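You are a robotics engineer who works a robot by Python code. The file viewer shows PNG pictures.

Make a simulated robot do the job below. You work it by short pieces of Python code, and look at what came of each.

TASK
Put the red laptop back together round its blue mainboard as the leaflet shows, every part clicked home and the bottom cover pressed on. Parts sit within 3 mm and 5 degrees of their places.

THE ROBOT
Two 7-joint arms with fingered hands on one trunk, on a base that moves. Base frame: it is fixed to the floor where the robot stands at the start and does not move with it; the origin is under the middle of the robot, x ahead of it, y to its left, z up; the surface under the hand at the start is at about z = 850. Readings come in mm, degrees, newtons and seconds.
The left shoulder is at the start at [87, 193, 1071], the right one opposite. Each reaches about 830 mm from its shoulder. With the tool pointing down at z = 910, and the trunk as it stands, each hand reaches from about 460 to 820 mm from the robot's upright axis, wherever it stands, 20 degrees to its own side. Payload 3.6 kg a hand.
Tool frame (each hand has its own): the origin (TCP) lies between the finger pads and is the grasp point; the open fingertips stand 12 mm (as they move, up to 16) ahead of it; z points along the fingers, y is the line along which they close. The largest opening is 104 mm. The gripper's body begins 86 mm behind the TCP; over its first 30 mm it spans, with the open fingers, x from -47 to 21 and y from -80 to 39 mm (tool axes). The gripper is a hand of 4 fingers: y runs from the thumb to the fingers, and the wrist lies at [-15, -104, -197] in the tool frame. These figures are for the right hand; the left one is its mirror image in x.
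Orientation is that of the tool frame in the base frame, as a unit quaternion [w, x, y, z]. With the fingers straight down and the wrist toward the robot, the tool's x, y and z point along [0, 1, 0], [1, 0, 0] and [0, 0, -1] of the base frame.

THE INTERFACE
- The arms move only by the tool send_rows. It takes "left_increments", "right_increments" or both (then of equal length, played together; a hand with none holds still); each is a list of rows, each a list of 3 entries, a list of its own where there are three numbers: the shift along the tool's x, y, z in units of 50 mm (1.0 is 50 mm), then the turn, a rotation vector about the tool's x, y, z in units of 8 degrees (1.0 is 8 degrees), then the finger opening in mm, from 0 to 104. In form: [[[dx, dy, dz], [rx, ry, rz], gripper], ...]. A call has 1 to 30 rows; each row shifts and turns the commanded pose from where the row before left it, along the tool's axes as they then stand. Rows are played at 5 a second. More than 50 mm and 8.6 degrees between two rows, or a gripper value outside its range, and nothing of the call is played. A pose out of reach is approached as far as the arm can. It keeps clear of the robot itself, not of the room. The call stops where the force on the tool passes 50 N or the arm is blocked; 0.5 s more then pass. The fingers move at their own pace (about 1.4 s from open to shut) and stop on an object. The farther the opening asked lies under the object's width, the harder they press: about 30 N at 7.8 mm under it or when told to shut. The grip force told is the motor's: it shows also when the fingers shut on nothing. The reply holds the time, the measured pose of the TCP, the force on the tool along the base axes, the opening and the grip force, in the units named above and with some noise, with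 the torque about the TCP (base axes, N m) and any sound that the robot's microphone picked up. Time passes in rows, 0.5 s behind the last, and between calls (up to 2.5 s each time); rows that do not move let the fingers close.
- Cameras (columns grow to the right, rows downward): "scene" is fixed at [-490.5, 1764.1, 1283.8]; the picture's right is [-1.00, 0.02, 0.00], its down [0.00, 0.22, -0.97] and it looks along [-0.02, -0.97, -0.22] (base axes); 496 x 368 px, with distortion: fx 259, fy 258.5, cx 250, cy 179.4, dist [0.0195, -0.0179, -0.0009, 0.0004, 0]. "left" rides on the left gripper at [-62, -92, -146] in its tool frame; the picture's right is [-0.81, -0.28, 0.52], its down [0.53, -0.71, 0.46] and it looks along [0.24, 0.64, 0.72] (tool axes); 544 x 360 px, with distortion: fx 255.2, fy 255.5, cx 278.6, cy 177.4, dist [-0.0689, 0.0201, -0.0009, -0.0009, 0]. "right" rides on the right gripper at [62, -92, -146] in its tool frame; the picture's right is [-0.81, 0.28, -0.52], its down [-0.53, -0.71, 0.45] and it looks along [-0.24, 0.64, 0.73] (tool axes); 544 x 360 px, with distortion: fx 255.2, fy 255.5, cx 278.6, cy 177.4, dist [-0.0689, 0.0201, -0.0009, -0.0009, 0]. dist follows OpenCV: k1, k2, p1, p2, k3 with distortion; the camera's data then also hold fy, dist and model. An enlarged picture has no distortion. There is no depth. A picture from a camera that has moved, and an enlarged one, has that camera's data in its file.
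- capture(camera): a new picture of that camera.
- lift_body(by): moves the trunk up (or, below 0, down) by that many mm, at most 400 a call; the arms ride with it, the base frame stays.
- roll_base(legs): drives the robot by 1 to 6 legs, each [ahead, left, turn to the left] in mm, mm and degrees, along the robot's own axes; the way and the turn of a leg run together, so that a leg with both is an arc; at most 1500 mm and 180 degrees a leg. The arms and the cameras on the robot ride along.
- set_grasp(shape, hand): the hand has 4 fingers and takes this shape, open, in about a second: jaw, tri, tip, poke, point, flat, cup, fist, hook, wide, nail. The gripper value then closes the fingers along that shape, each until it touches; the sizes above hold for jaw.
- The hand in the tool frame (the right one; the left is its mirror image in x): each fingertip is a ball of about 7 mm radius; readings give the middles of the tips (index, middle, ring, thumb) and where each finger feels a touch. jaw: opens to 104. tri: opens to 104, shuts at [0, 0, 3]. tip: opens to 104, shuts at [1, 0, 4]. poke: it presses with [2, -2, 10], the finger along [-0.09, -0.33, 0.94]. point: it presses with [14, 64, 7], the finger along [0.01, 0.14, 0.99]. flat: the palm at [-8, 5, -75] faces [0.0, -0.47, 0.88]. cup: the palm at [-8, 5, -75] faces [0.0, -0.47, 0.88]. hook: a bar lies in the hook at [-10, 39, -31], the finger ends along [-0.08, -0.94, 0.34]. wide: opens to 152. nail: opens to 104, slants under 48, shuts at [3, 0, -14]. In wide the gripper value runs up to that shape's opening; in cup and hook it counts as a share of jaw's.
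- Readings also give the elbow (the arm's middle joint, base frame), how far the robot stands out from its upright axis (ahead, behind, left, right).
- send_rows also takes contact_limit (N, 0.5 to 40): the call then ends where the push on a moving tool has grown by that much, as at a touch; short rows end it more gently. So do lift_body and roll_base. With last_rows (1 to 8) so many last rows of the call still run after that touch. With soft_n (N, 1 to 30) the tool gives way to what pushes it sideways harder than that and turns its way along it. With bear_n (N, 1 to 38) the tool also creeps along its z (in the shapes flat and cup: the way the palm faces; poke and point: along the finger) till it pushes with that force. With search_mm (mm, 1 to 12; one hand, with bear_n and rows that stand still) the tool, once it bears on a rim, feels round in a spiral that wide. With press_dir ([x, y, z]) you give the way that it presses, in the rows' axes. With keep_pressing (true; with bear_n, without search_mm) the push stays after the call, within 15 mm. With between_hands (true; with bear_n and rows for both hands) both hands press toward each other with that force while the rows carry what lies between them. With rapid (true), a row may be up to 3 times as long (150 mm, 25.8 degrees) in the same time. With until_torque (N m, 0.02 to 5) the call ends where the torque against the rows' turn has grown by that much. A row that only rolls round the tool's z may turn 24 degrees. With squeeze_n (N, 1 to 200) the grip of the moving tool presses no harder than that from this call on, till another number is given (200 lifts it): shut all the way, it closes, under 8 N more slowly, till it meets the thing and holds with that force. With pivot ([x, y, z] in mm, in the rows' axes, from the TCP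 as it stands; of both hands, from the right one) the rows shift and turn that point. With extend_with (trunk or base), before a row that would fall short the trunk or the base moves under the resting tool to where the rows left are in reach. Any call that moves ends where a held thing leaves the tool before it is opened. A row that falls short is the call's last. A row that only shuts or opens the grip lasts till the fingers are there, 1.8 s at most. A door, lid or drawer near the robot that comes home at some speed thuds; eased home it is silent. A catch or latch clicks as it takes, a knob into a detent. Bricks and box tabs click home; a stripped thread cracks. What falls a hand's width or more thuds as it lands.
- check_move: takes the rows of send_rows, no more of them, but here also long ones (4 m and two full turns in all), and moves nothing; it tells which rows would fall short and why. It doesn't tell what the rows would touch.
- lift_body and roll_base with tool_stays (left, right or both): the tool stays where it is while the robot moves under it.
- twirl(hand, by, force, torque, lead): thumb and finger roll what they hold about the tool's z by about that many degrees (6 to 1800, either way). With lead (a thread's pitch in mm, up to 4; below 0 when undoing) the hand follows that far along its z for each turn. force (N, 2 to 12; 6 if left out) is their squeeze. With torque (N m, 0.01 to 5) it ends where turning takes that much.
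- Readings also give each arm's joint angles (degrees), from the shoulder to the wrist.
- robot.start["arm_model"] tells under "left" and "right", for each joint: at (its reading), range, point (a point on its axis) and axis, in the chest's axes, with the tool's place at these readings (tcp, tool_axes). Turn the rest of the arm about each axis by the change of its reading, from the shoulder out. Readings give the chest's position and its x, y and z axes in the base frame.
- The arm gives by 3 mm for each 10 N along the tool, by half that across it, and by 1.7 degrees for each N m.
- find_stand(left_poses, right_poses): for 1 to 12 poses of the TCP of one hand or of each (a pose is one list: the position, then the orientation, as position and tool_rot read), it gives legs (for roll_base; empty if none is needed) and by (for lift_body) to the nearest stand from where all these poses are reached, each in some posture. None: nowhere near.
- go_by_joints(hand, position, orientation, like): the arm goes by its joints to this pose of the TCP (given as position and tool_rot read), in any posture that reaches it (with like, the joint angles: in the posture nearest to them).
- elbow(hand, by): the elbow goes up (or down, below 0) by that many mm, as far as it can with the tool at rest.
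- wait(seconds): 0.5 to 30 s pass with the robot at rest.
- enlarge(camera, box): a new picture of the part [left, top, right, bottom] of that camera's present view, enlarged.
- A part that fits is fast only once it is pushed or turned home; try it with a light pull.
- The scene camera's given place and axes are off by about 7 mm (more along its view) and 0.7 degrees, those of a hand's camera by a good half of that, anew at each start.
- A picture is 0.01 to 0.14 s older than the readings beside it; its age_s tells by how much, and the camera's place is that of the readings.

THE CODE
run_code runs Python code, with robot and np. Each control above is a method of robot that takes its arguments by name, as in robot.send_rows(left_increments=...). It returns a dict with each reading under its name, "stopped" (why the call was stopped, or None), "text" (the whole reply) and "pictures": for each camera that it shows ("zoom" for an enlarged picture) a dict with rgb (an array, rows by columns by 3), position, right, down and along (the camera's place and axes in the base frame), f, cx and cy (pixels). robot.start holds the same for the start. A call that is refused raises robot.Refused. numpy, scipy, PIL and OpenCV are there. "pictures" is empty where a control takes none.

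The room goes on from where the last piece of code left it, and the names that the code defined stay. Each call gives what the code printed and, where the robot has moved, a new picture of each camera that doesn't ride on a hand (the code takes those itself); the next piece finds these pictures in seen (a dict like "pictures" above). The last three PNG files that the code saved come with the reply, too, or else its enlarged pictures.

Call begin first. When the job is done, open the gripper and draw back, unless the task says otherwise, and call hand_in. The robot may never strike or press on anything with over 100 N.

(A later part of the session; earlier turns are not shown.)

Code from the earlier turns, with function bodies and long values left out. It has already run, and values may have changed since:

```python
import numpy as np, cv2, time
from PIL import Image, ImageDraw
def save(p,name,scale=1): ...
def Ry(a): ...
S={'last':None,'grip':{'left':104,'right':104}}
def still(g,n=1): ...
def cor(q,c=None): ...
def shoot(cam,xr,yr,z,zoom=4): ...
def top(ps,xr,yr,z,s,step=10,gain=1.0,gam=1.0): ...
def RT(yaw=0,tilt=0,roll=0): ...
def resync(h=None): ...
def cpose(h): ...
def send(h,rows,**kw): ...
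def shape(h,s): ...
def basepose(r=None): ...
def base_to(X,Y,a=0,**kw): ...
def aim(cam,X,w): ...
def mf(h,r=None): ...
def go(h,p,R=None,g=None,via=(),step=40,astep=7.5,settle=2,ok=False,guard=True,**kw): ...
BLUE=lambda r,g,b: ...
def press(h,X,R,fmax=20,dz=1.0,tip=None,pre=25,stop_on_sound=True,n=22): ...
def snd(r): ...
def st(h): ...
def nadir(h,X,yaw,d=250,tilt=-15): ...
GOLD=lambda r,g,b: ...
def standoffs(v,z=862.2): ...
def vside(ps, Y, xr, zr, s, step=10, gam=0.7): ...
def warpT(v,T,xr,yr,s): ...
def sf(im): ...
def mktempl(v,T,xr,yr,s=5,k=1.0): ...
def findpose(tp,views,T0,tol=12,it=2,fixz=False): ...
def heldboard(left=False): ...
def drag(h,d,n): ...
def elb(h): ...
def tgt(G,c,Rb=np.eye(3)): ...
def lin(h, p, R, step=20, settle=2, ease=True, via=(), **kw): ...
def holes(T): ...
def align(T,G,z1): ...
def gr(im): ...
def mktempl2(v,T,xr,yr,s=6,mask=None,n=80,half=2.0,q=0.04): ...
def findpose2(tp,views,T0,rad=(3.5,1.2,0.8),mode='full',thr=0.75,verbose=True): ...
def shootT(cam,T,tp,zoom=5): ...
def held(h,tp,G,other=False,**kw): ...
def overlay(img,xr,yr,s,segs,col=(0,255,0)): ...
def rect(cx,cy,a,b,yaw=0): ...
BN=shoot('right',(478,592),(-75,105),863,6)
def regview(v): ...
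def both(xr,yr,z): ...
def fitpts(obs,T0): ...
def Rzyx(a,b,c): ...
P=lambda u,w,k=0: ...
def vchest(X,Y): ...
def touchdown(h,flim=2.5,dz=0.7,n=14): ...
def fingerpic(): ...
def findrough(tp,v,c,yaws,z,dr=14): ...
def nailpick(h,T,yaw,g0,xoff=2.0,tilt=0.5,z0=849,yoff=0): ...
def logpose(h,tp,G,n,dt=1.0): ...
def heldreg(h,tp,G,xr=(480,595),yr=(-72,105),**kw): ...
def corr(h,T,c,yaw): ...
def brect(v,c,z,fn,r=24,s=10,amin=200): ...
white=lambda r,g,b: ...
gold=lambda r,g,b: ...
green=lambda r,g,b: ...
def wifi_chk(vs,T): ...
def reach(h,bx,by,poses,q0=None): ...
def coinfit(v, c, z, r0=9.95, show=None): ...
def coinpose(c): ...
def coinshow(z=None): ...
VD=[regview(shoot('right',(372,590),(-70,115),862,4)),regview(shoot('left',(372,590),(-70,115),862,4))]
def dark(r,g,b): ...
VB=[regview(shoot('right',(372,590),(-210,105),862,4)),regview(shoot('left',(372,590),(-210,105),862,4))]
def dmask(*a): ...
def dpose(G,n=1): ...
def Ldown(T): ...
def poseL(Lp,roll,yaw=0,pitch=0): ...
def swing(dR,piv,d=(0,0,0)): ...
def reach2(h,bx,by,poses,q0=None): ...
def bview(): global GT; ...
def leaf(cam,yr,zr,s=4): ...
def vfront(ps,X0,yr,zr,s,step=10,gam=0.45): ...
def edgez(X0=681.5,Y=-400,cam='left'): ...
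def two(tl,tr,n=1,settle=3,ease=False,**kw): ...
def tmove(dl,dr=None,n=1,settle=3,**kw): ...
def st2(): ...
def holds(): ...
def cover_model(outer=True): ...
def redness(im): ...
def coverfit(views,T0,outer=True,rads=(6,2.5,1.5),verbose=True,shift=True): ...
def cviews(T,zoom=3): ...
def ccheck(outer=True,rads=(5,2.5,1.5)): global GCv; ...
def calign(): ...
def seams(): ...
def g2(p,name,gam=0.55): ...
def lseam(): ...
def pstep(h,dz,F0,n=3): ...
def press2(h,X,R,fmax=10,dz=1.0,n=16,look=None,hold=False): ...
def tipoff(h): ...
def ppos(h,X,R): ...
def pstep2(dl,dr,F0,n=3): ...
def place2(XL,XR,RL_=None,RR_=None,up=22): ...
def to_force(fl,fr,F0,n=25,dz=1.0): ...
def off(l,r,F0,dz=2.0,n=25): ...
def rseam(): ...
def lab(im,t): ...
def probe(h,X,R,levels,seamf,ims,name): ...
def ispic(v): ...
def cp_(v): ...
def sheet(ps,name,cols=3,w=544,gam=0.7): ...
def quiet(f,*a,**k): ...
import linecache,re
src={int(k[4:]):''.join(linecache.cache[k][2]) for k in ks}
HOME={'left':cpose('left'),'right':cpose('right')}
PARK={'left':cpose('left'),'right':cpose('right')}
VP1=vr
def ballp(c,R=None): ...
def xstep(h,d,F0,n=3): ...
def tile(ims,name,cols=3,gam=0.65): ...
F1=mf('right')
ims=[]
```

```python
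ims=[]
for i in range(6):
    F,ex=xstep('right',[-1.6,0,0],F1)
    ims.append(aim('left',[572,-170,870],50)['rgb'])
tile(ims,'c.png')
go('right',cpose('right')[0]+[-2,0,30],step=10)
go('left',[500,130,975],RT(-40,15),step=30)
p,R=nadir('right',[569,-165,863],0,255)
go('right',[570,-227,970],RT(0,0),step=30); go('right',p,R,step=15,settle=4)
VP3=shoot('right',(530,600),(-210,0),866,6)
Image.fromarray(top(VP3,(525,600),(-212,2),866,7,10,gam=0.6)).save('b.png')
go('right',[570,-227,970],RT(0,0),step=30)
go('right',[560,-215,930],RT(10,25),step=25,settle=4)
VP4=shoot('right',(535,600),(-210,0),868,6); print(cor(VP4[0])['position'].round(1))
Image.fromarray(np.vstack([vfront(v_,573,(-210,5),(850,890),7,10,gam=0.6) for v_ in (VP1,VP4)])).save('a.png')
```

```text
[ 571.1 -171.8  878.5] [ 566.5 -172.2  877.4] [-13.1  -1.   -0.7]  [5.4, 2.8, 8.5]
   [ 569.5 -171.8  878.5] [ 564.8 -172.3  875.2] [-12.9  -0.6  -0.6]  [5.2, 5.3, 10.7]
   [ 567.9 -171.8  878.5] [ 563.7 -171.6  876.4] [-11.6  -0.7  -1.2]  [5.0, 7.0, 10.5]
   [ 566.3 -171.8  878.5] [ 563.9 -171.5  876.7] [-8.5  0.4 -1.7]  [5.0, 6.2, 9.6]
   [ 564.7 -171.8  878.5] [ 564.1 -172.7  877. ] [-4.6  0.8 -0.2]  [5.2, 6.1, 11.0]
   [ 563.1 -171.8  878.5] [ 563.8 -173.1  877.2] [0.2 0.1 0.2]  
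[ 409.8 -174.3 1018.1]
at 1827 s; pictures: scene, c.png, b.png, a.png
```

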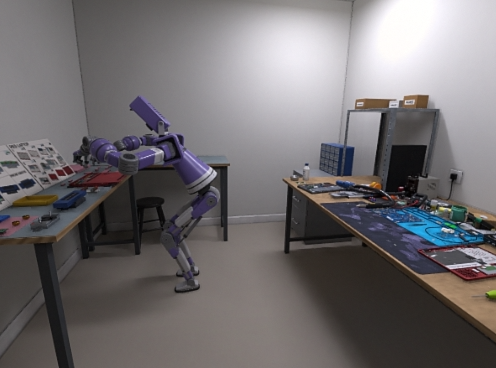

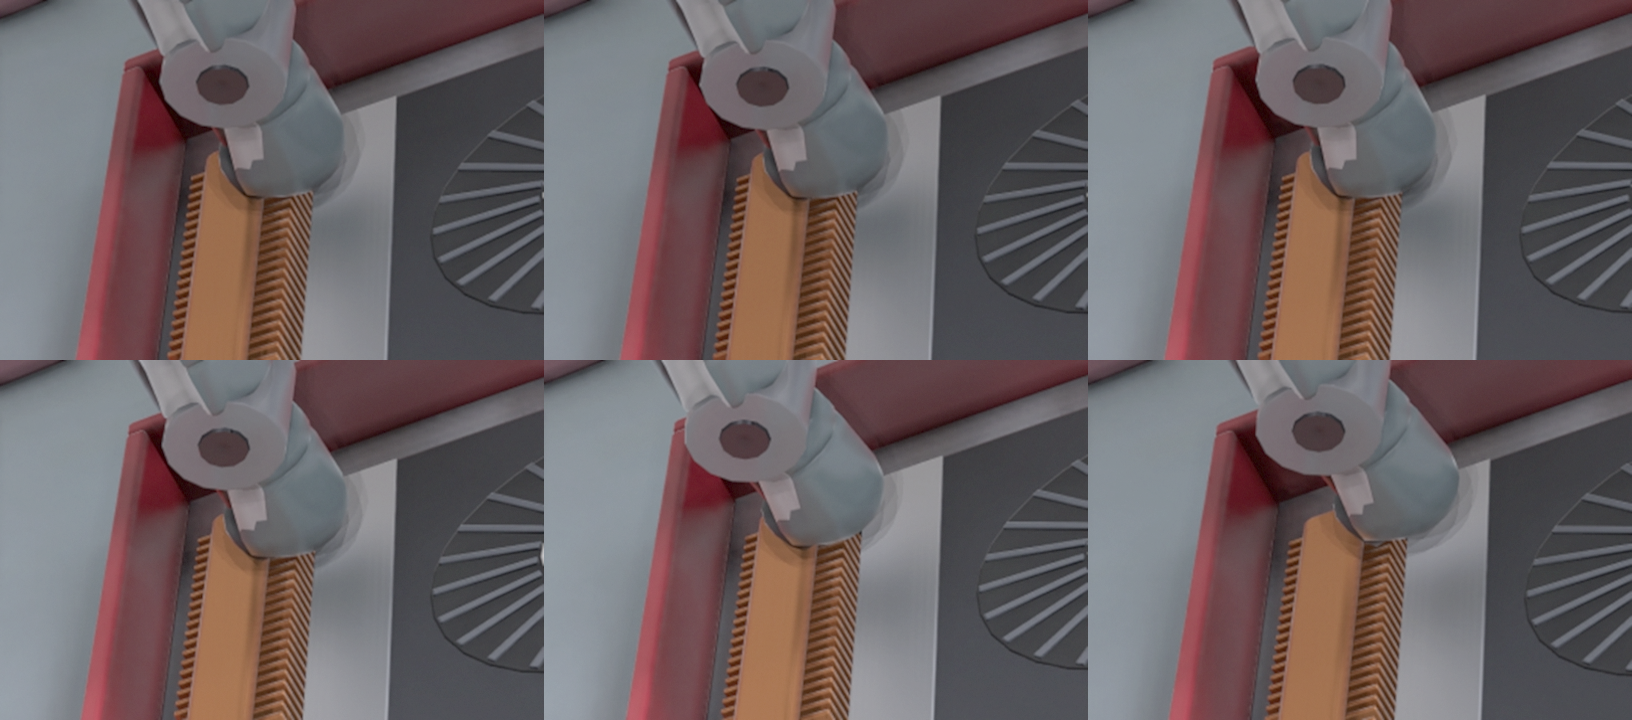

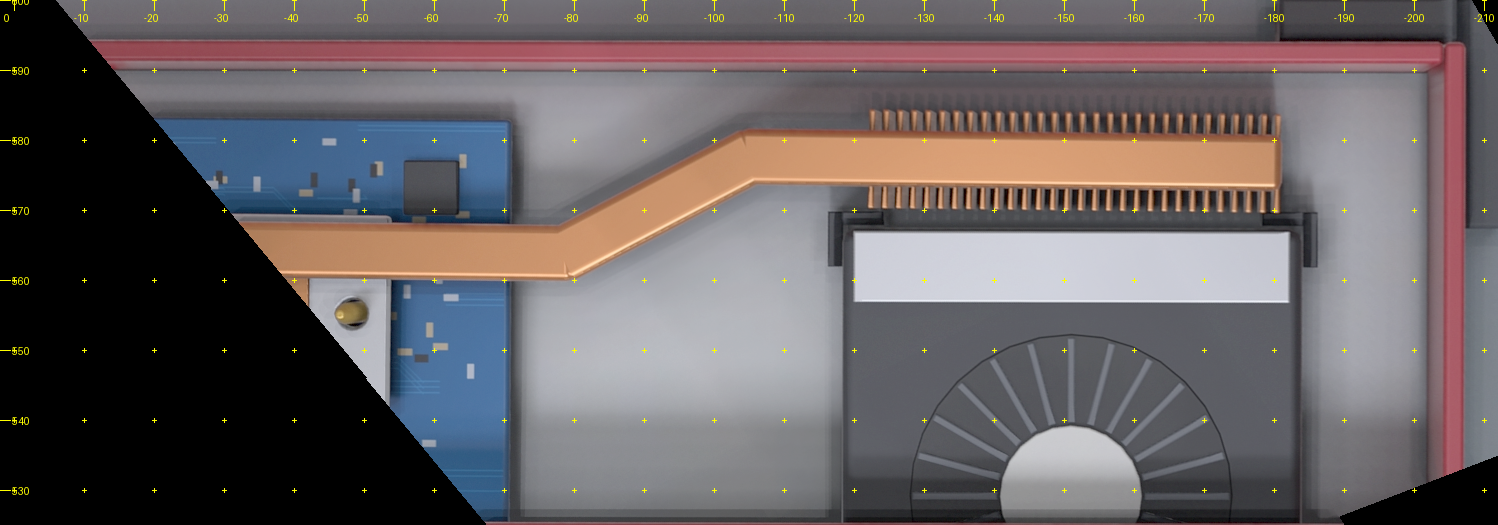

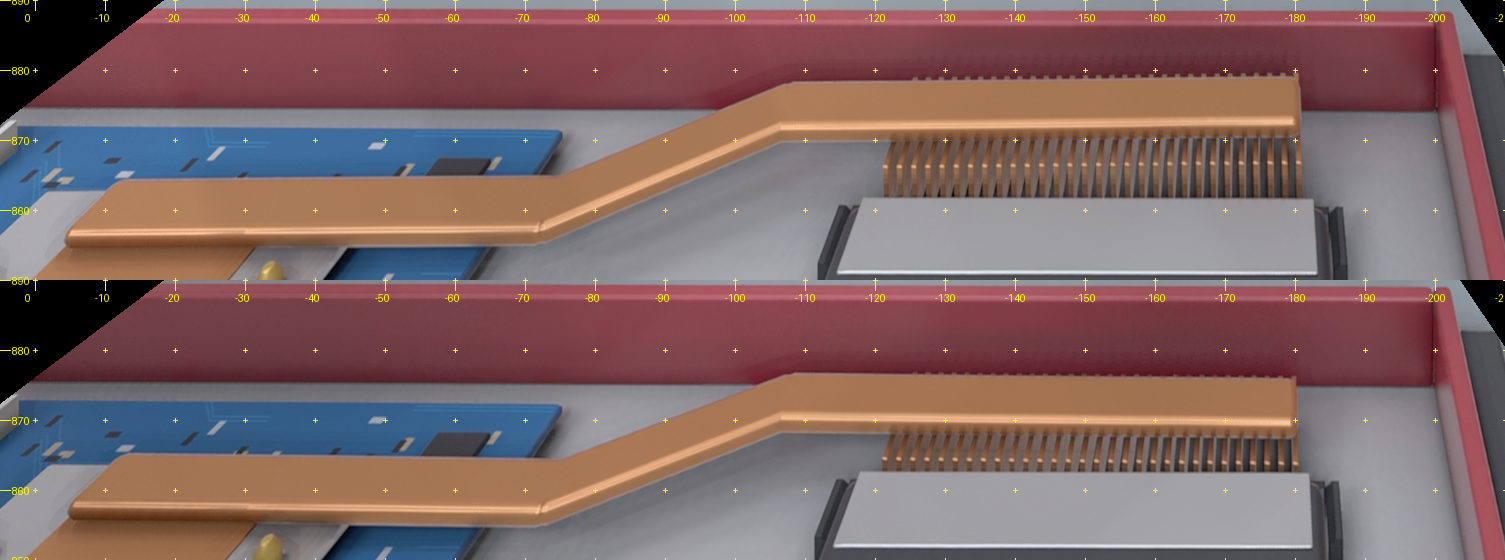

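```python
for k,v in list(globals().items()):
    if isinstance(v,(list,tuple)) and len(v) and isinstance(v[0],(list,tuple)) and len(v[0]) and ispic(v[0][0]): print(k,[(len(u),cp_(u[0]).tolist()) for u in v])
print([n for n in sorted(src) if re.search(r'\bVD\s*=',src[n])],[n for n in sorted(src) if re.search(r'\bVA\s*=',src[n])])
ims=[top(v_,(365,500),(-215,125),864,4.4,10,gam=0.65) for v_ in VD]
Image.fromarray(np.vstack(ims)).save('a.png')
Image.fromarray(top(BN,(365,600),(-215,125),864,4.4,10,gam=0.65)).save('b.png')
```

```text
VR [(6, [320.0, -329.0, 1119.0]), (6, [298.0, -408.0, 1123.0]), (6, [387.0, -441.0, 1124.0]), (4, [322.0, -451.0, 1151.0]), (6, [243.0, -356.0, 1101.0]), (4, [350.0, -293.0, 1114.0]), (6, [409.0, -278.0, 1140.0]), (4, [290.0, -333.0, 1151.0]), (6, [228.0, -359.0, 1116.0]), (6, [319.0, -326.0, 1118.0]), (6, [242.0, -356.0, 1101.0]), (6, [317.0, -327.0, 1119.0]), (9, [350.0, -291.0, 1116.0]), (6, [242.0, -357.0, 1100.0]), (6, [297.0, -407.0, 1122.0]), (6, [319.0, -328.0, 1120.0])]
Traceback (most recent call last):
  File "code264", line 2, in <module>
    if isinstance(v,(list,tuple)) and len(v) and isinstance(v[0],(list,tuple)) and len(v[0]) and ispic(v[0][0]): print(k,[(len(u),cp_(u[0]).tolist()) for u in v])
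                                                                                                                           ~~~^^^
TypeError: object of type 'NoneType' has no len()
at 1827 s; pictures: none, as the robot has not moved
```

```python
for k,v in list(globals().items()):
    if isinstance(v,(list,tuple)) and len(v) and isinstance(v[0],(list,tuple)) and len(v[0]) and ispic(v[0][0]) and k!='VR': print(k,[(len(u),cp_(u[0]).tolist()) for u in v if u][:4])
print([n for n in sorted(src) if re.search(r'\bVD\s*=',src[n])],[n for n in sorted(src) if re.search(r'\bVA\s*=',src[n])])
ims=[top(v_,(365,500),(-215,125),864,4.4,10,gam=0.65) for v_ in VD if v_]
Image.fromarray(np.vstack(ims)).save('a.png')
Image.fromarray(top(BN,(365,600),(-215,125),864,4.4,10,gam=0.65)).save('b.png')
```

```text
v [(12, [429.0, -138.0, 1171.0]), (12, [435.0, 10.0, 1169.0]), (9, [425.0, -174.0, 1092.0]), (9, [426.0, -344.0, 1092.0])]
CV [(12, [429.0, -138.0, 1171.0]), (12, [435.0, 10.0, 1169.0]), (9, [425.0, -174.0, 1092.0]), (9, [426.0, -344.0, 1092.0])]
PV [(12, [476.0, -380.0, 1175.0]), (8, [450.0, -438.0, 1197.0]), (12, [432.0, -291.0, 1145.0]), (6, [412.0, -187.0, 1100.0])]
SV [(11, [602.0, 9.0, 1165.0]), (6, [475.0, 165.0, 1052.0]), (12, [529.0, 246.0, 1166.0])]
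KV [(6, [394.0, 89.0, 1120.0]), (6, [394.0, -118.0, 1120.0])]
WV [(9, [468.0, -26.0, 1155.0]), (6, [457.0, -94.0, 1135.0]), (9, [385.0, -10.0, 1124.0]), (6, [469.0, 56.0, 1165.0])]
vs [(12, [754.0, -475.0, 1007.0]), (9, [580.0, -405.0, 1019.0])]
VD [(12, [433.0, 28.0, 1103.0]), (4, [353.0, 253.0, 1105.0])]
VB [(15, [434.0, -104.0, 1108.0]), (8, [381.0, 127.0, 1116.0])]
[161] [22, 193]
at 1827 s; pictures: a.png, b.png
```

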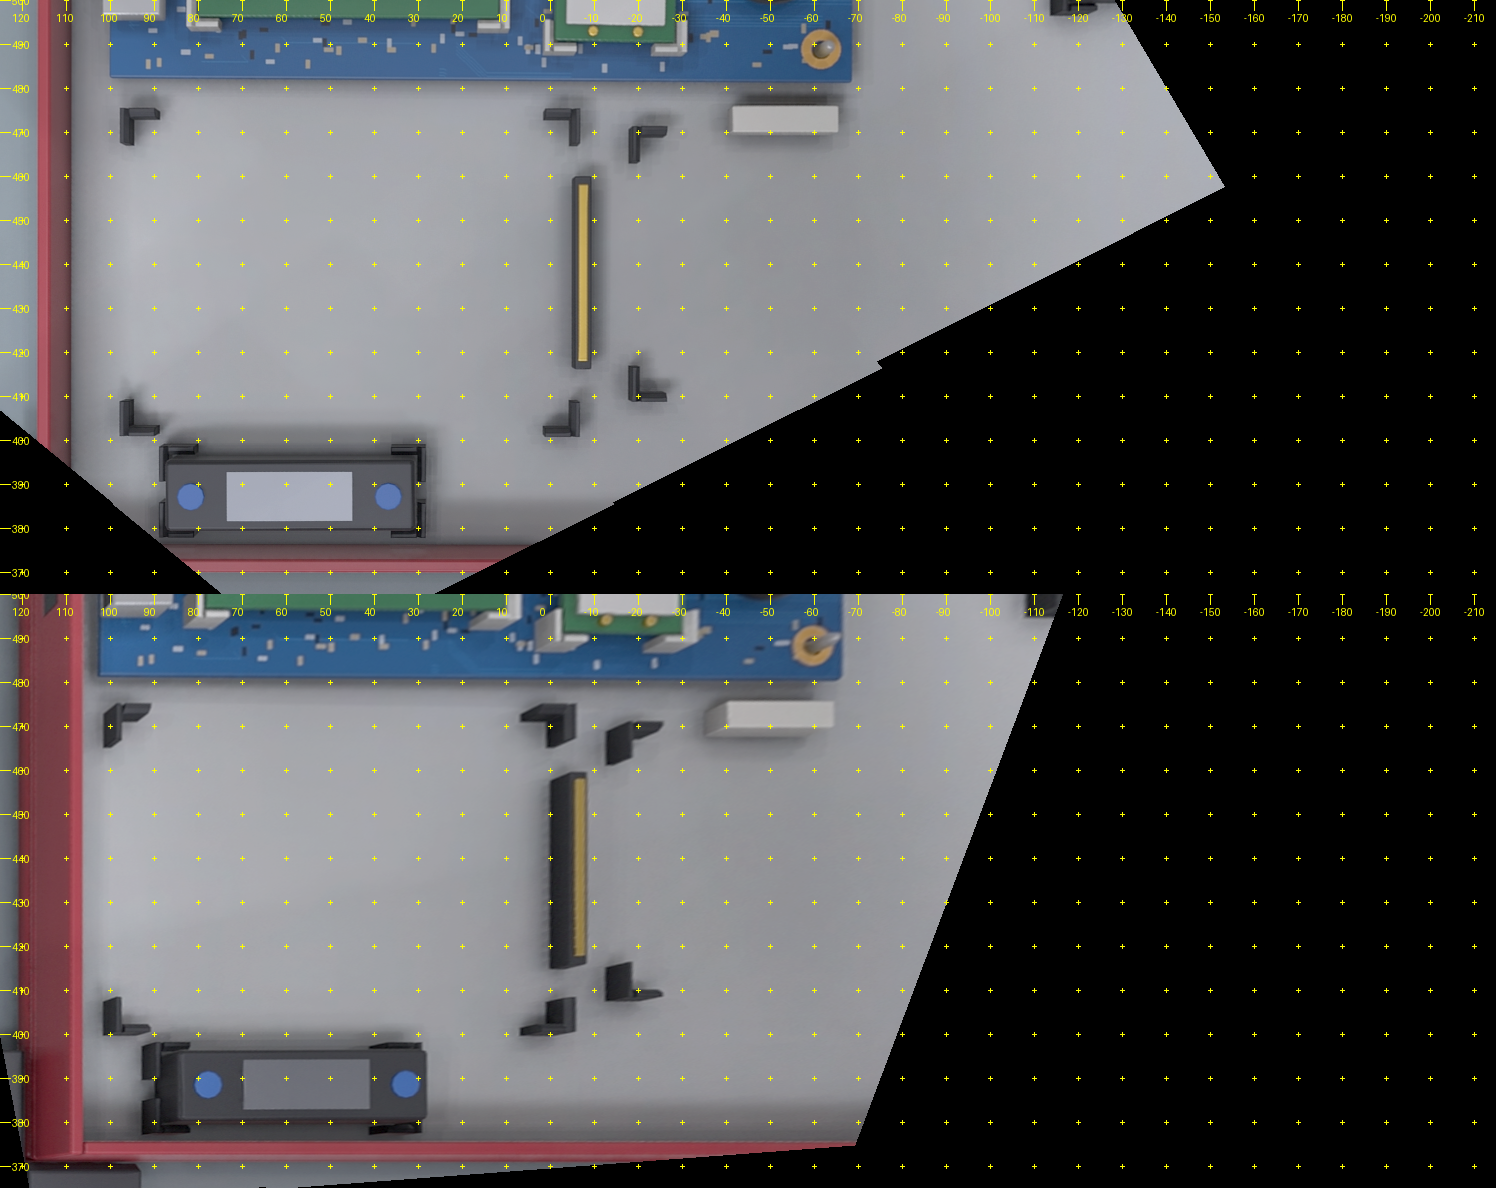

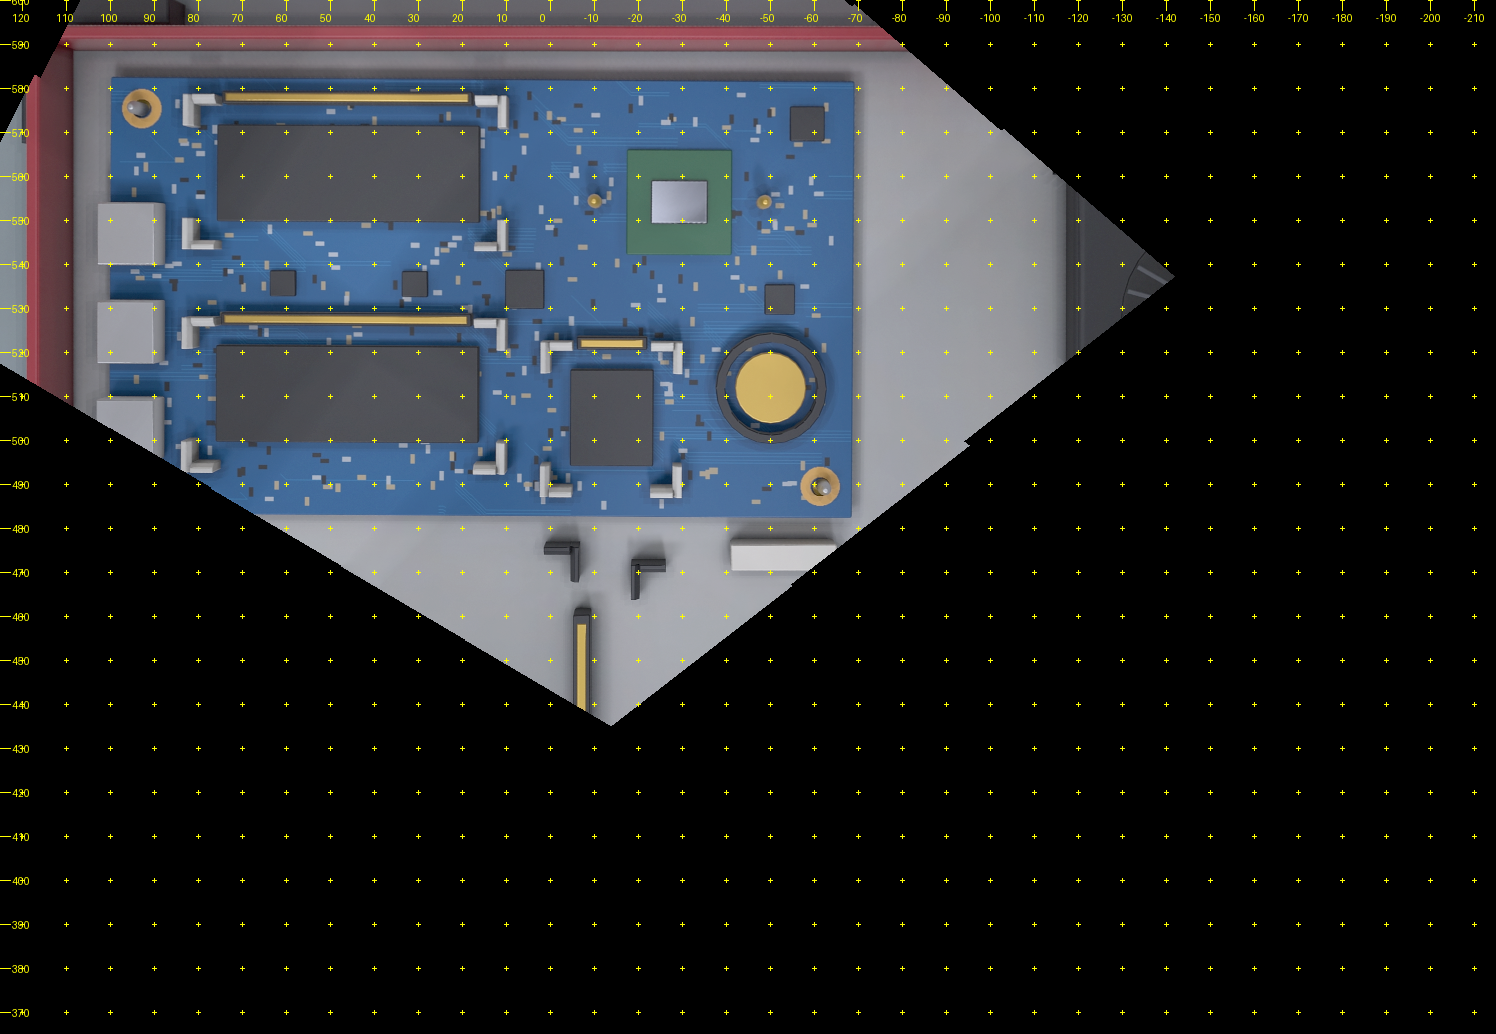

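```python
ims=[top(v_,(365,500),(-215,125),866,4.4,10,gam=0.65) for v_ in VB if v_]
Image.fromarray(np.vstack(ims)).save('a.png')
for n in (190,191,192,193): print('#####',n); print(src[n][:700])
```

```text
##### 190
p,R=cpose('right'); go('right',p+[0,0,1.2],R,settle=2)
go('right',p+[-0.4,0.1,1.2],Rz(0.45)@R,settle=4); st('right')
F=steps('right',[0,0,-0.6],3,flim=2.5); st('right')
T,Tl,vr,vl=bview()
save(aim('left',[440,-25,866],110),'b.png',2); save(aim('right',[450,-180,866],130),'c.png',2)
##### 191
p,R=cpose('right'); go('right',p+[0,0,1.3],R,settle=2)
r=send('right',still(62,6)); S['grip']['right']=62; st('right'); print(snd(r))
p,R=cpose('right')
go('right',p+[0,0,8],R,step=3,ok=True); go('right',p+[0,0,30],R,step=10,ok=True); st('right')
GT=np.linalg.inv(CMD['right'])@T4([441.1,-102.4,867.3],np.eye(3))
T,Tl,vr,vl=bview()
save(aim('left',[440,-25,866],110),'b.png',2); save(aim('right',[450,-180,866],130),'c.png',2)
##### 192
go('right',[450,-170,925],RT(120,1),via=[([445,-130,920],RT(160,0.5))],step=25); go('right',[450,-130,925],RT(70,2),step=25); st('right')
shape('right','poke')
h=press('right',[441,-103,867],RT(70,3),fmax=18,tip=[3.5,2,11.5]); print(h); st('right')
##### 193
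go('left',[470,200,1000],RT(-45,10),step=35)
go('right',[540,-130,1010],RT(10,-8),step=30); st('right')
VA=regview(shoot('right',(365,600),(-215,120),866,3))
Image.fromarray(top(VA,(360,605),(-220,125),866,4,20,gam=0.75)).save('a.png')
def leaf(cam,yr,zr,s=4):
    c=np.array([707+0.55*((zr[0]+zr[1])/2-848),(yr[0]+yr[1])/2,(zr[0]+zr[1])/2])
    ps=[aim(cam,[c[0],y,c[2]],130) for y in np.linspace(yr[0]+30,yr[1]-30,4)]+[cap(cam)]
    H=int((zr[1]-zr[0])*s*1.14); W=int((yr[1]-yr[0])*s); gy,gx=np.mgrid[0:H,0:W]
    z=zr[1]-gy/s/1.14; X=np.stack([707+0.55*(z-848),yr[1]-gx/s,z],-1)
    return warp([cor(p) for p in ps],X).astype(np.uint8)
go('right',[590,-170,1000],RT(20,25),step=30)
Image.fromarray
at 1827 s; pictures: a.png
```

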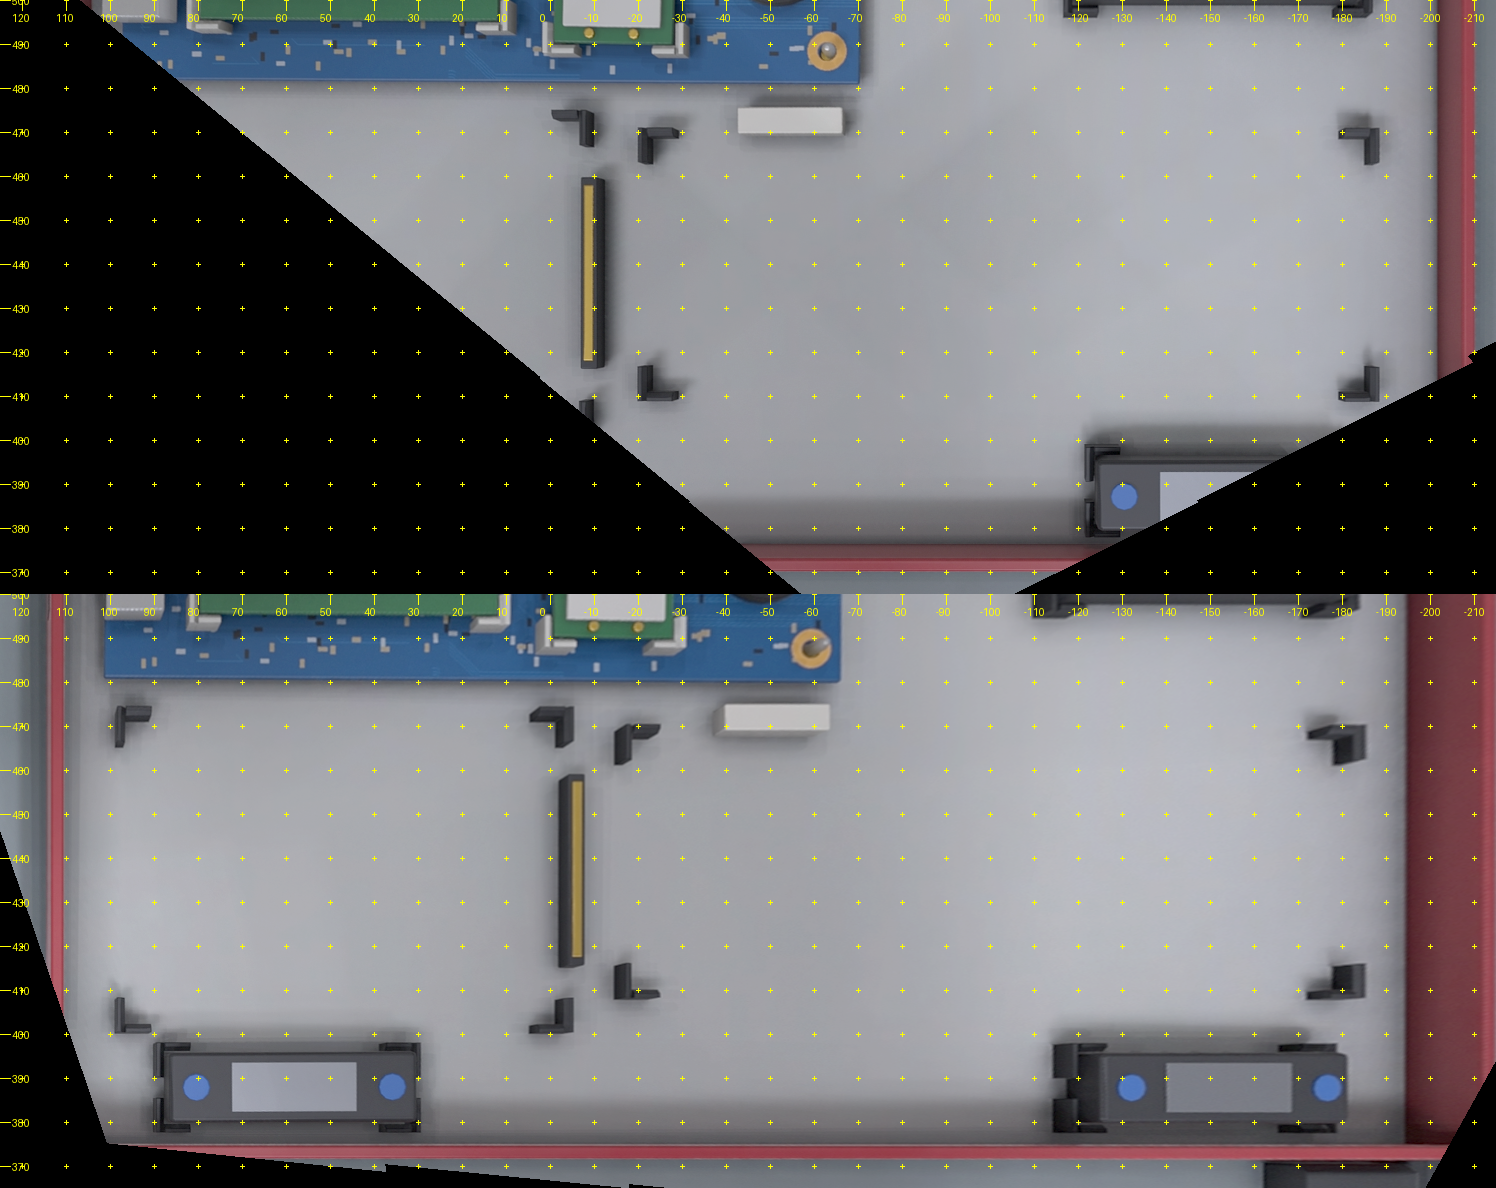

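```python
go('right',[560,-170,960],RT(0,5),step=30); go('left',[440,80,960],RT(-10,5),step=30)
r=base_to(-175,-20); print(basepose(),r['stopped'])
shape('right','nail')
print(PARK['left'][0],PARK['right'][0])
go('right',[506,-146,930],RT(0,3),g=12,step=25,settle=6); S['grip']['right']=12
go('left',[329,54,930],RT(0,3),g=12,step=25,settle=6); S['grip']['left']=12
go('right',[506,-146,884],RT(0,3.5),step=15,settle=4); go('left',[329,54,888],RT(0,2.5),step=15,settle=4)
st('left'); st('right'); print(elb('left').round(),elb('right').round())
v=shoot('right',(475,545),(-190,-90),875,5); v_l=shoot('left',(295,365),(0,100),878,5)
Image.fromarray(top(v,(475,545),(-190,-90),875,9,5,gam=0.6)).save('a.png')
Image.fromarray(top(v_l,(295,365),(0,100),878,9,5,gam=0.6)).save('b.png')
```

```text
[] (array([-178.1690358 ,  -15.09419366]), 0.6999999999999993)
(array([-178.1690358 ,  -15.09419366]), 0.6999999999999993) None
[] 97.8 [[0.5, 56.6, 3.1], [-8.5, -3.9, -46.9], [-24.9, -6.5, -55.8], [0.3, -56.6, 2.4]]
[330.22768951  54.46895702 874.51656351] [ 508.14150059 -146.47232963  870.60873731]
left p [327.7  54.7 888.3] ytr [ 0.   2.2 -0.1] open 12.7 gf 0.1 F [-0.2 -0.1  0.1] q [108, 38, -70, 126, 46, -98, 76] 
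right p [ 506.4 -144.8  885.6] ytr [-0.1  3.6  0. ] open 11.5 gf 0.0 F [ 0.2 -0.2  0.3] q [131, 34, -99, 85, 61, -61, 61] 
[ 162.  347. 1008.] [ 184. -362. 1096.]
at 1840 s; pictures: scene, a.png, b.png
```

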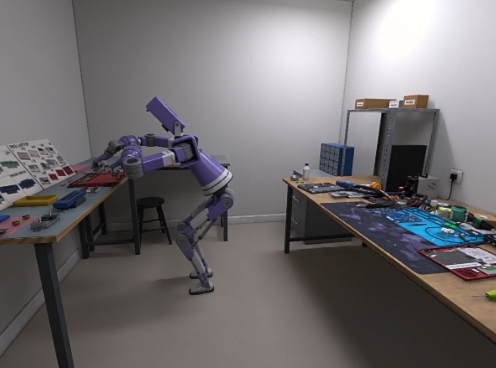

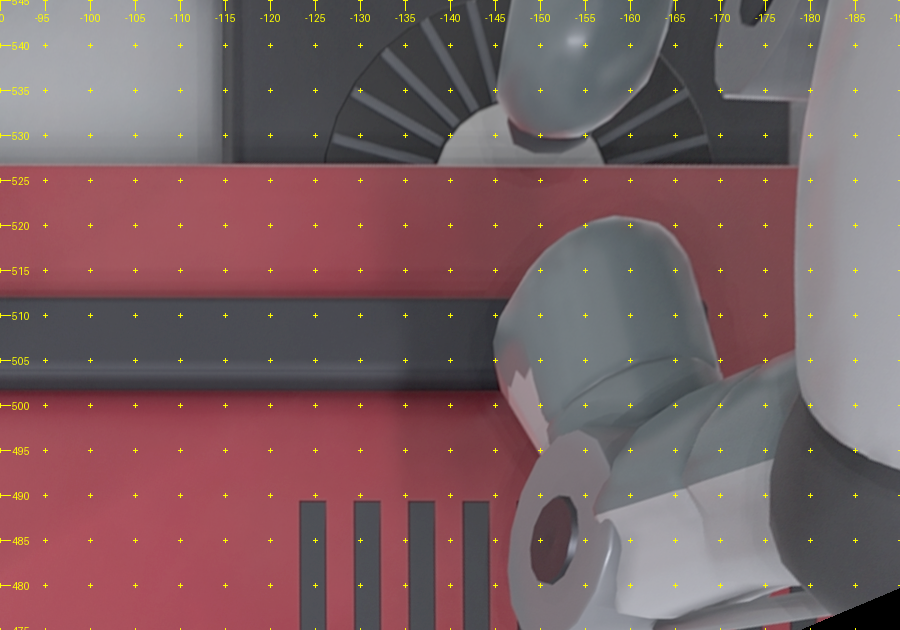

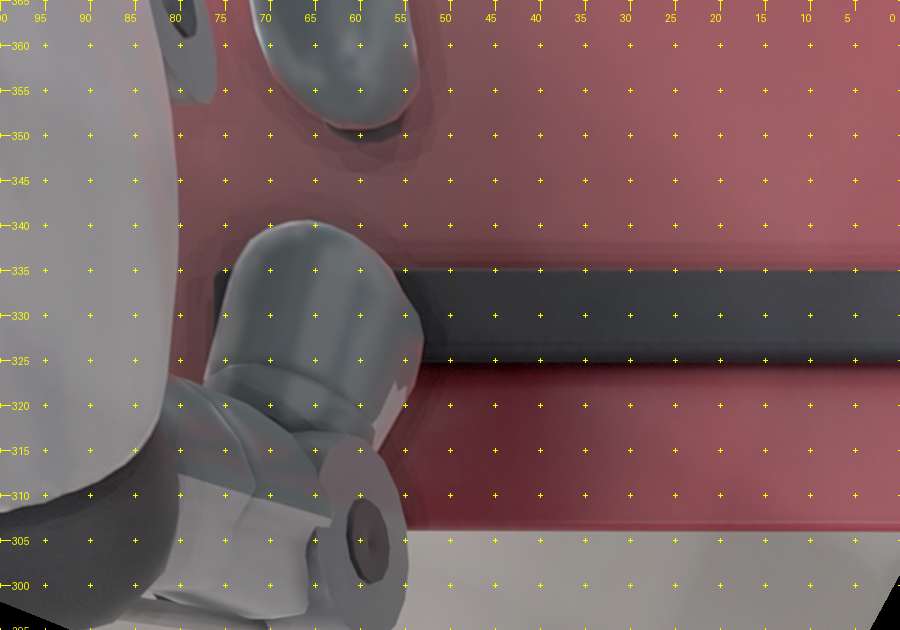

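```python
FR0=mf('right',send('right',still(12,5))); FL0=mf('left',send('left',still(12,5)))
go('right',[506.2,-146.5,872],RT(0,3.0),step=4,settle=4); st('right')
touchdown('right',flim=2.0); st('right')
r=send('right',still(0,7),squeeze_n=8,bear_n=2.5); S['grip']['right']=0; st('right'); print(snd(r), r['right_fingertips']); resync('right')
go('left',[330.0,54.3,875],RT(0,2.0),step=4,settle=4); st('left')
touchdown('left',flim=1.5); st('left'); st('right')
r=send('left',still(0,7),squeeze_n=8,bear_n=1.5); S['grip']['left']=0; st('left'); print(snd(r), r['left_fingertips']); resync('left'); st('right')
st2()
save(aim('left',[330,54,882],100),'b.png',2); save(aim('right',[506,-146,880],100),'c.png',2)
```

```text
right p [ 507.4 -146.7  871.1] ytr [0.  3.  0.1] open 11.5 gf 0.0 F [-0.1 -0.2 -0.2] q [129, 34, -99, 84, 61, -60, 60] 
  z 869.0 869.2 [0.2 0.3 1.1] [None, None, None, [2.0, -14.0, -8.1]]
  z 868.3 869.3 [0.3 0.4 1.8] [None, None, None, [2.0, -13.7, -8.3]]
  z 867.6 868.0 [0.8 0.  3.6] [None, None, None, [1.2, -14.9, -8.0]]
right p [ 507.4 -146.1  868. ] ytr [0.  2.9 0.2] open 12.1 gf 0.1 F [ 0.7 -0.1  3.3] q [129, 34, -99, 84, 60, -60, 61] [None, None, None, [1.2, -14.9, -8.0]]
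right p [ 507.6 -146.   868.3] ytr [0.  3.  0.1] open 4.5 gf 8.0 F [0.6 0.  2.6] q [129, 34, -99, 84, 60, -60, 61] [[0.7, 2.9, -9.4], None, None, [-0.1, -5.7, -9.1]]
[] [[3.4, 8.0, -12.7], [-8.9, -3.2, -58.2], [-24.7, -4.4, -64.5], [2.4, -11.6, -14.9]]
left p [330.2  52.9 875.8] ytr [ 0.   2.3 -0.1] open 12.7 gf 0.1 F [-0.2  0.  -0.1] q [107, 38, -71, 125, 44, -97, 76] 
  z 871.7 870.9 [ 0.  -0.2  0.5] [None, None, None, [-2.0, -14.1, -8.5]]
  z 871.0 871.1 [-0.   0.4  2.2] [None, None, None, [-2.3, -14.5, -7.1]]
left p [330.7  53.3 871.1] ytr [ 0.   2.2 -0.1] open 12.2 gf 0.1 F [-0.2  0.4  2.1] q [106, 38, -71, 125, 43, -97, 76] [None, None, None, [-2.3, -14.5, -7.1]]
right p [ 507.5 -146.   868.3] ytr [0.  3.  0.1] open 4.4 gf 8.6 F [1.3 0.2 2.5] q [129, 34, -99, 84, 60, -60, 61] [[0.9, 3.4, -8.4], None, None, [-0.4, -6.5, -8.9]]
left p [330.3  52.6 872.6] ytr [ 0.   2.3 -0.1] open 4.7 gf 8.4 F [ 0.7 -0.1  1.4] q [106, 38, -71, 125, 43, -97, 76] [[0.2, 2.8, -9.2], None, None, [-0.6, -5.6, -9.7]]
[] [[-4.2, 8.1, -13.1], [8.1, -3.5, -57.8], [25.0, -5.5, -65.2], [-2.2, -11.5, -14.8]]
right p [ 507.2 -145.8  868.3] ytr [0.  3.  0.1] open 4.4 gf 8.2 F [-0.1  0.4  2.7] q [129, 34, -99, 84, 60, -60, 61] [[0.8, 2.2, -9.4], None, None, [1.4, -5.6, -9.2]]
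   l [330.3  52.6 872.6] F [ 0.6 -0.1  1.5] op 4.7 8.4 [[0.2, 2.8, -9.2], [-0.6, -5.6, -9.7]]
   r [ 507.2 -145.8  868.3] F [0.1 0.4 2.8] op 4.4 8.2 [[0.8, 2.2, -9.4], [1.4, -5.6, -9.2]]
at 1860 s; pictures: scene, b.png, c.png
```

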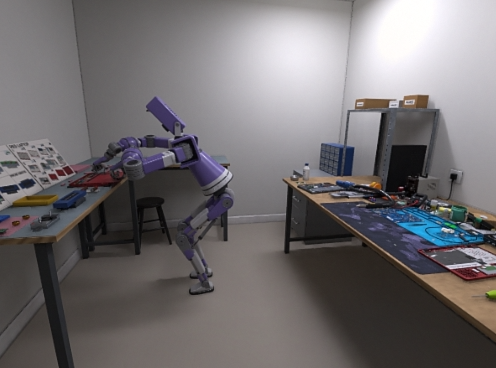

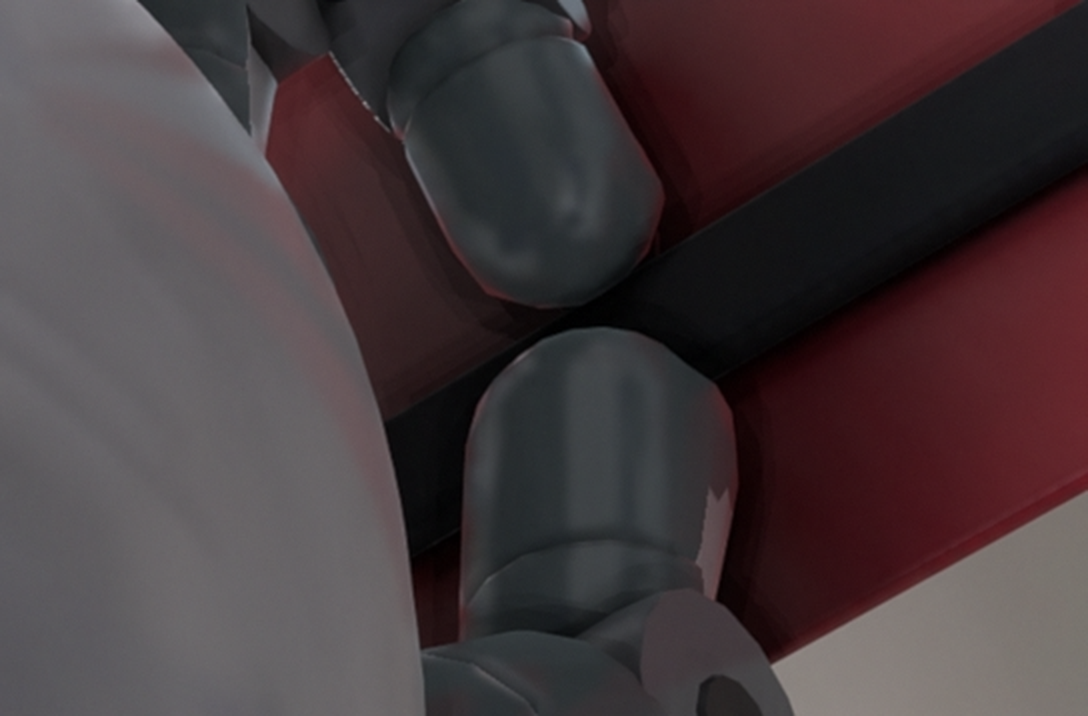

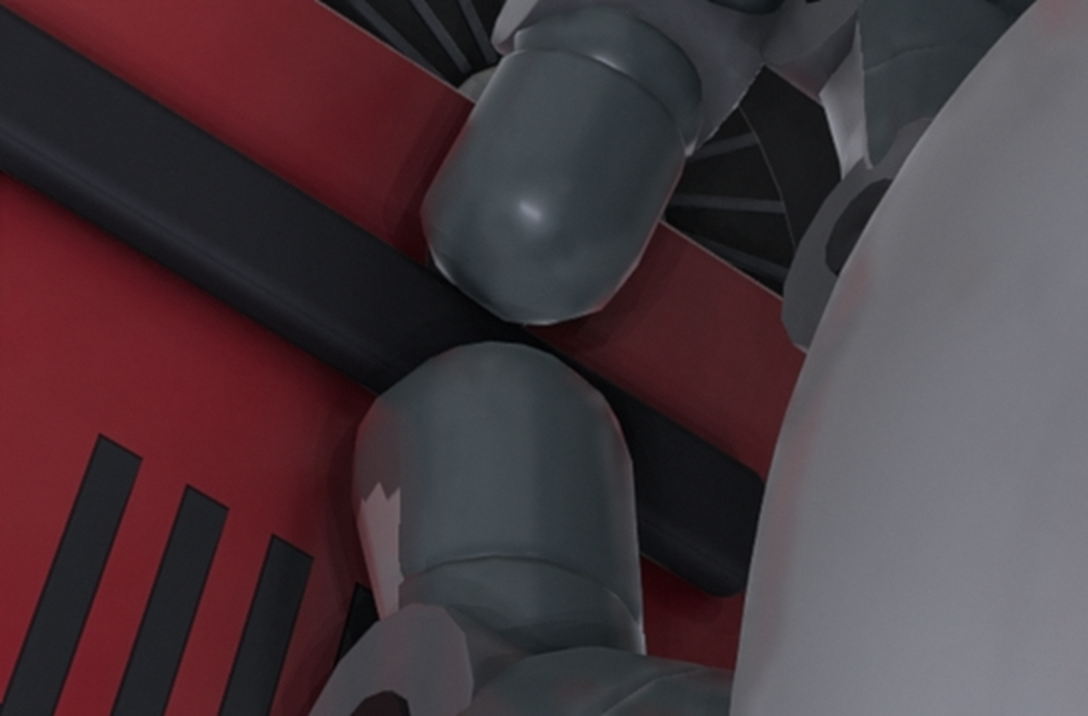

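```python
print(cpose('left')[0],cpose('right')[0])
for i in range(6):
    tmove([0.1,0,1.0],[0.05,0,1.4]); print(i); st2()
    Fl,Fr=mf('left')-FL0,mf('right')-FR0
    if not holds() or Fl[2]<-3 or Fr[2]<-3: break
if holds():
    zl,zr=cpose('left')[0][2],cpose('right')[0][2]
    tmove([0,0,881.5-zl],[0,0,881.5-zr],n=5,ease=True); st2()
if holds():
    tmove([67,0,0],n=16,ease=True); st2()
print(cpose('left')[0],cpose('right')[0],HOME['left'][0],HOME['right'][0])
if holds():
    tmove([0,0,-5.5],n=5,ease=True,settle=4); st2()
vl,vr=calign()
print(cor(vl[0])['position'].round(1),cor(vr[0])['position'].round(1))
a=vfront(vl,373,(-10,130),(845,895),10,5,gam=0.55); b=vfront(vl,373,(-130,10),(845,895),10,5,gam=0.55)
Image.fromarray(np.vstack([a,b])).save('a.png')
g2(aim('left',[373,108,874],70),'b.png')
Image.fromarray(top(vr,(500,610),(-225,20),880,5.5,10,gam=0.6)).save('c.png')
```

```text
[329.89598772  52.72034462 872.41266962] [ 507.21620386 -145.98374078  868.19998883]
0
   l [330.1  52.8 872.7] F [ 0.1 -0.4  0.4] op 4.7 8.0 [[0.1, 2.6, -7.6], [0.2, -5.9, -8.8]]
   r [ 506.7 -146.9  868.5] F [-0.3  2.   0.9] op 4.7 8.2 [[1.3, 3.1, -9.5], [0.6, -5.8, -9.6]]
1
   l [330.8  53.6 873. ] F [-0.9  0.6 -0.5] op 4.3 8.3 [[0.6, 3.1, -8.1], [0.1, -5.8, -8.7]]
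   r [ 506.4 -146.7  869.9] F [ 0.7  0.7 -0.5] op 3.9 7.7 [[0.6, 3.4, -8.7], [-0.3, -5.8, -9.3]]
2
   l [330.7  54.2 873.7] F [-0.1  0.1 -0.6] op 4.3 8.4 [[0.4, 3.2, -8.4], [-0.5, -5.9, -9.3]]
   r [ 506.1 -145.9  871.5] F [-0.   0.3 -0.7] op 3.8 8.2 [[1.3, 2.9, -9.2], [-0.3, -6.6, -9.0]]
3
   l [330.5  52.9 875.5] F [-0.   0.1 -1. ] op 4.4 7.5 [[0.7, 2.0, -8.0], [-0.6, -5.6, -8.4]]
   r [ 506.2 -146.3  873. ] F [-0.2  0.  -0.5] op 3.8 8.3 [[0.9, 3.3, -8.7], [1.1, -5.7, -8.9]]
4
   l [330.4  53.7 875.5] F [ 0.2 -0.1 -0.9] op 4.4 7.2 [[0.4, 2.9, -7.8], [-0.5, -5.5, -9.0]]
   r [ 505.8 -146.4  874. ] F [ 0.1  0.  -0.8] op 4.1 7.9 [[0.7, 2.4, -9.5], [0.2, -7.3, -9.3]]
5
   l [330.9  52.7 876.5] F [ 0.1  0.1 -1.1] op 4.4 7.9 [[0.3, 2.8, -8.0], [-0.7, -6.4, -9.2]]
   r [ 506.4 -145.4  874.9] F [ 0.   0.3 -0.7] op 4.1 7.5 [[-0.1, 1.9, -8.4], [0.9, -6.6, -9.1]]
   l [331.2  52.9 879.9] F [-0.1  0.  -0.5] op 4.3 7.7 [[0.0, 3.5, -8.0], [0.0, -5.5, -9.2]]
   r [ 508.3 -146.3  880.5] F [ 0.6 -0.2 -0.6] op 4.1 7.9 [[0.3, 1.6, -8.2], [-0.3, -6.4, -8.7]]
   l [397.7  54.  881.5] F [-0.2  0.3 -0.5] op 4.3 7.9 [[0.1, 2.3, -8.9], [0.2, -7.8, -8.5]]
   r [ 573.8 -146.3  880.8] F [ 0.3 -0.  -1.4] op 3.9 8.6 [[0.2, 2.1, -7.9], [0.2, -7.0, -8.8]]
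[397.49598772  52.72034462 881.5       ] [ 574.51620386 -145.98374078  881.5       ] [398.22768951  54.46895702 876.61656351] [ 576.14150059 -146.47232963  876.40873731]
   l [397.6  53.8 873.5] F [ 0.7 -0.8 -1. ] op 3.8 8.0 [[-0.3, 2.4, -8.1], [0.7, -5.9, -8.7]]
   r [ 574.6 -146.7  876. ] F [-0.5  0.6 -0.7] op 3.9 7.8 [[-0.4, 2.6, -8.5], [0.2, -8.0, -7.8]]
[ 301.   -10.7 1019.6] [ 477.   -80.6 1010.1]
at 1873 s; pictures: scene, a.png, b.png, c.png
```

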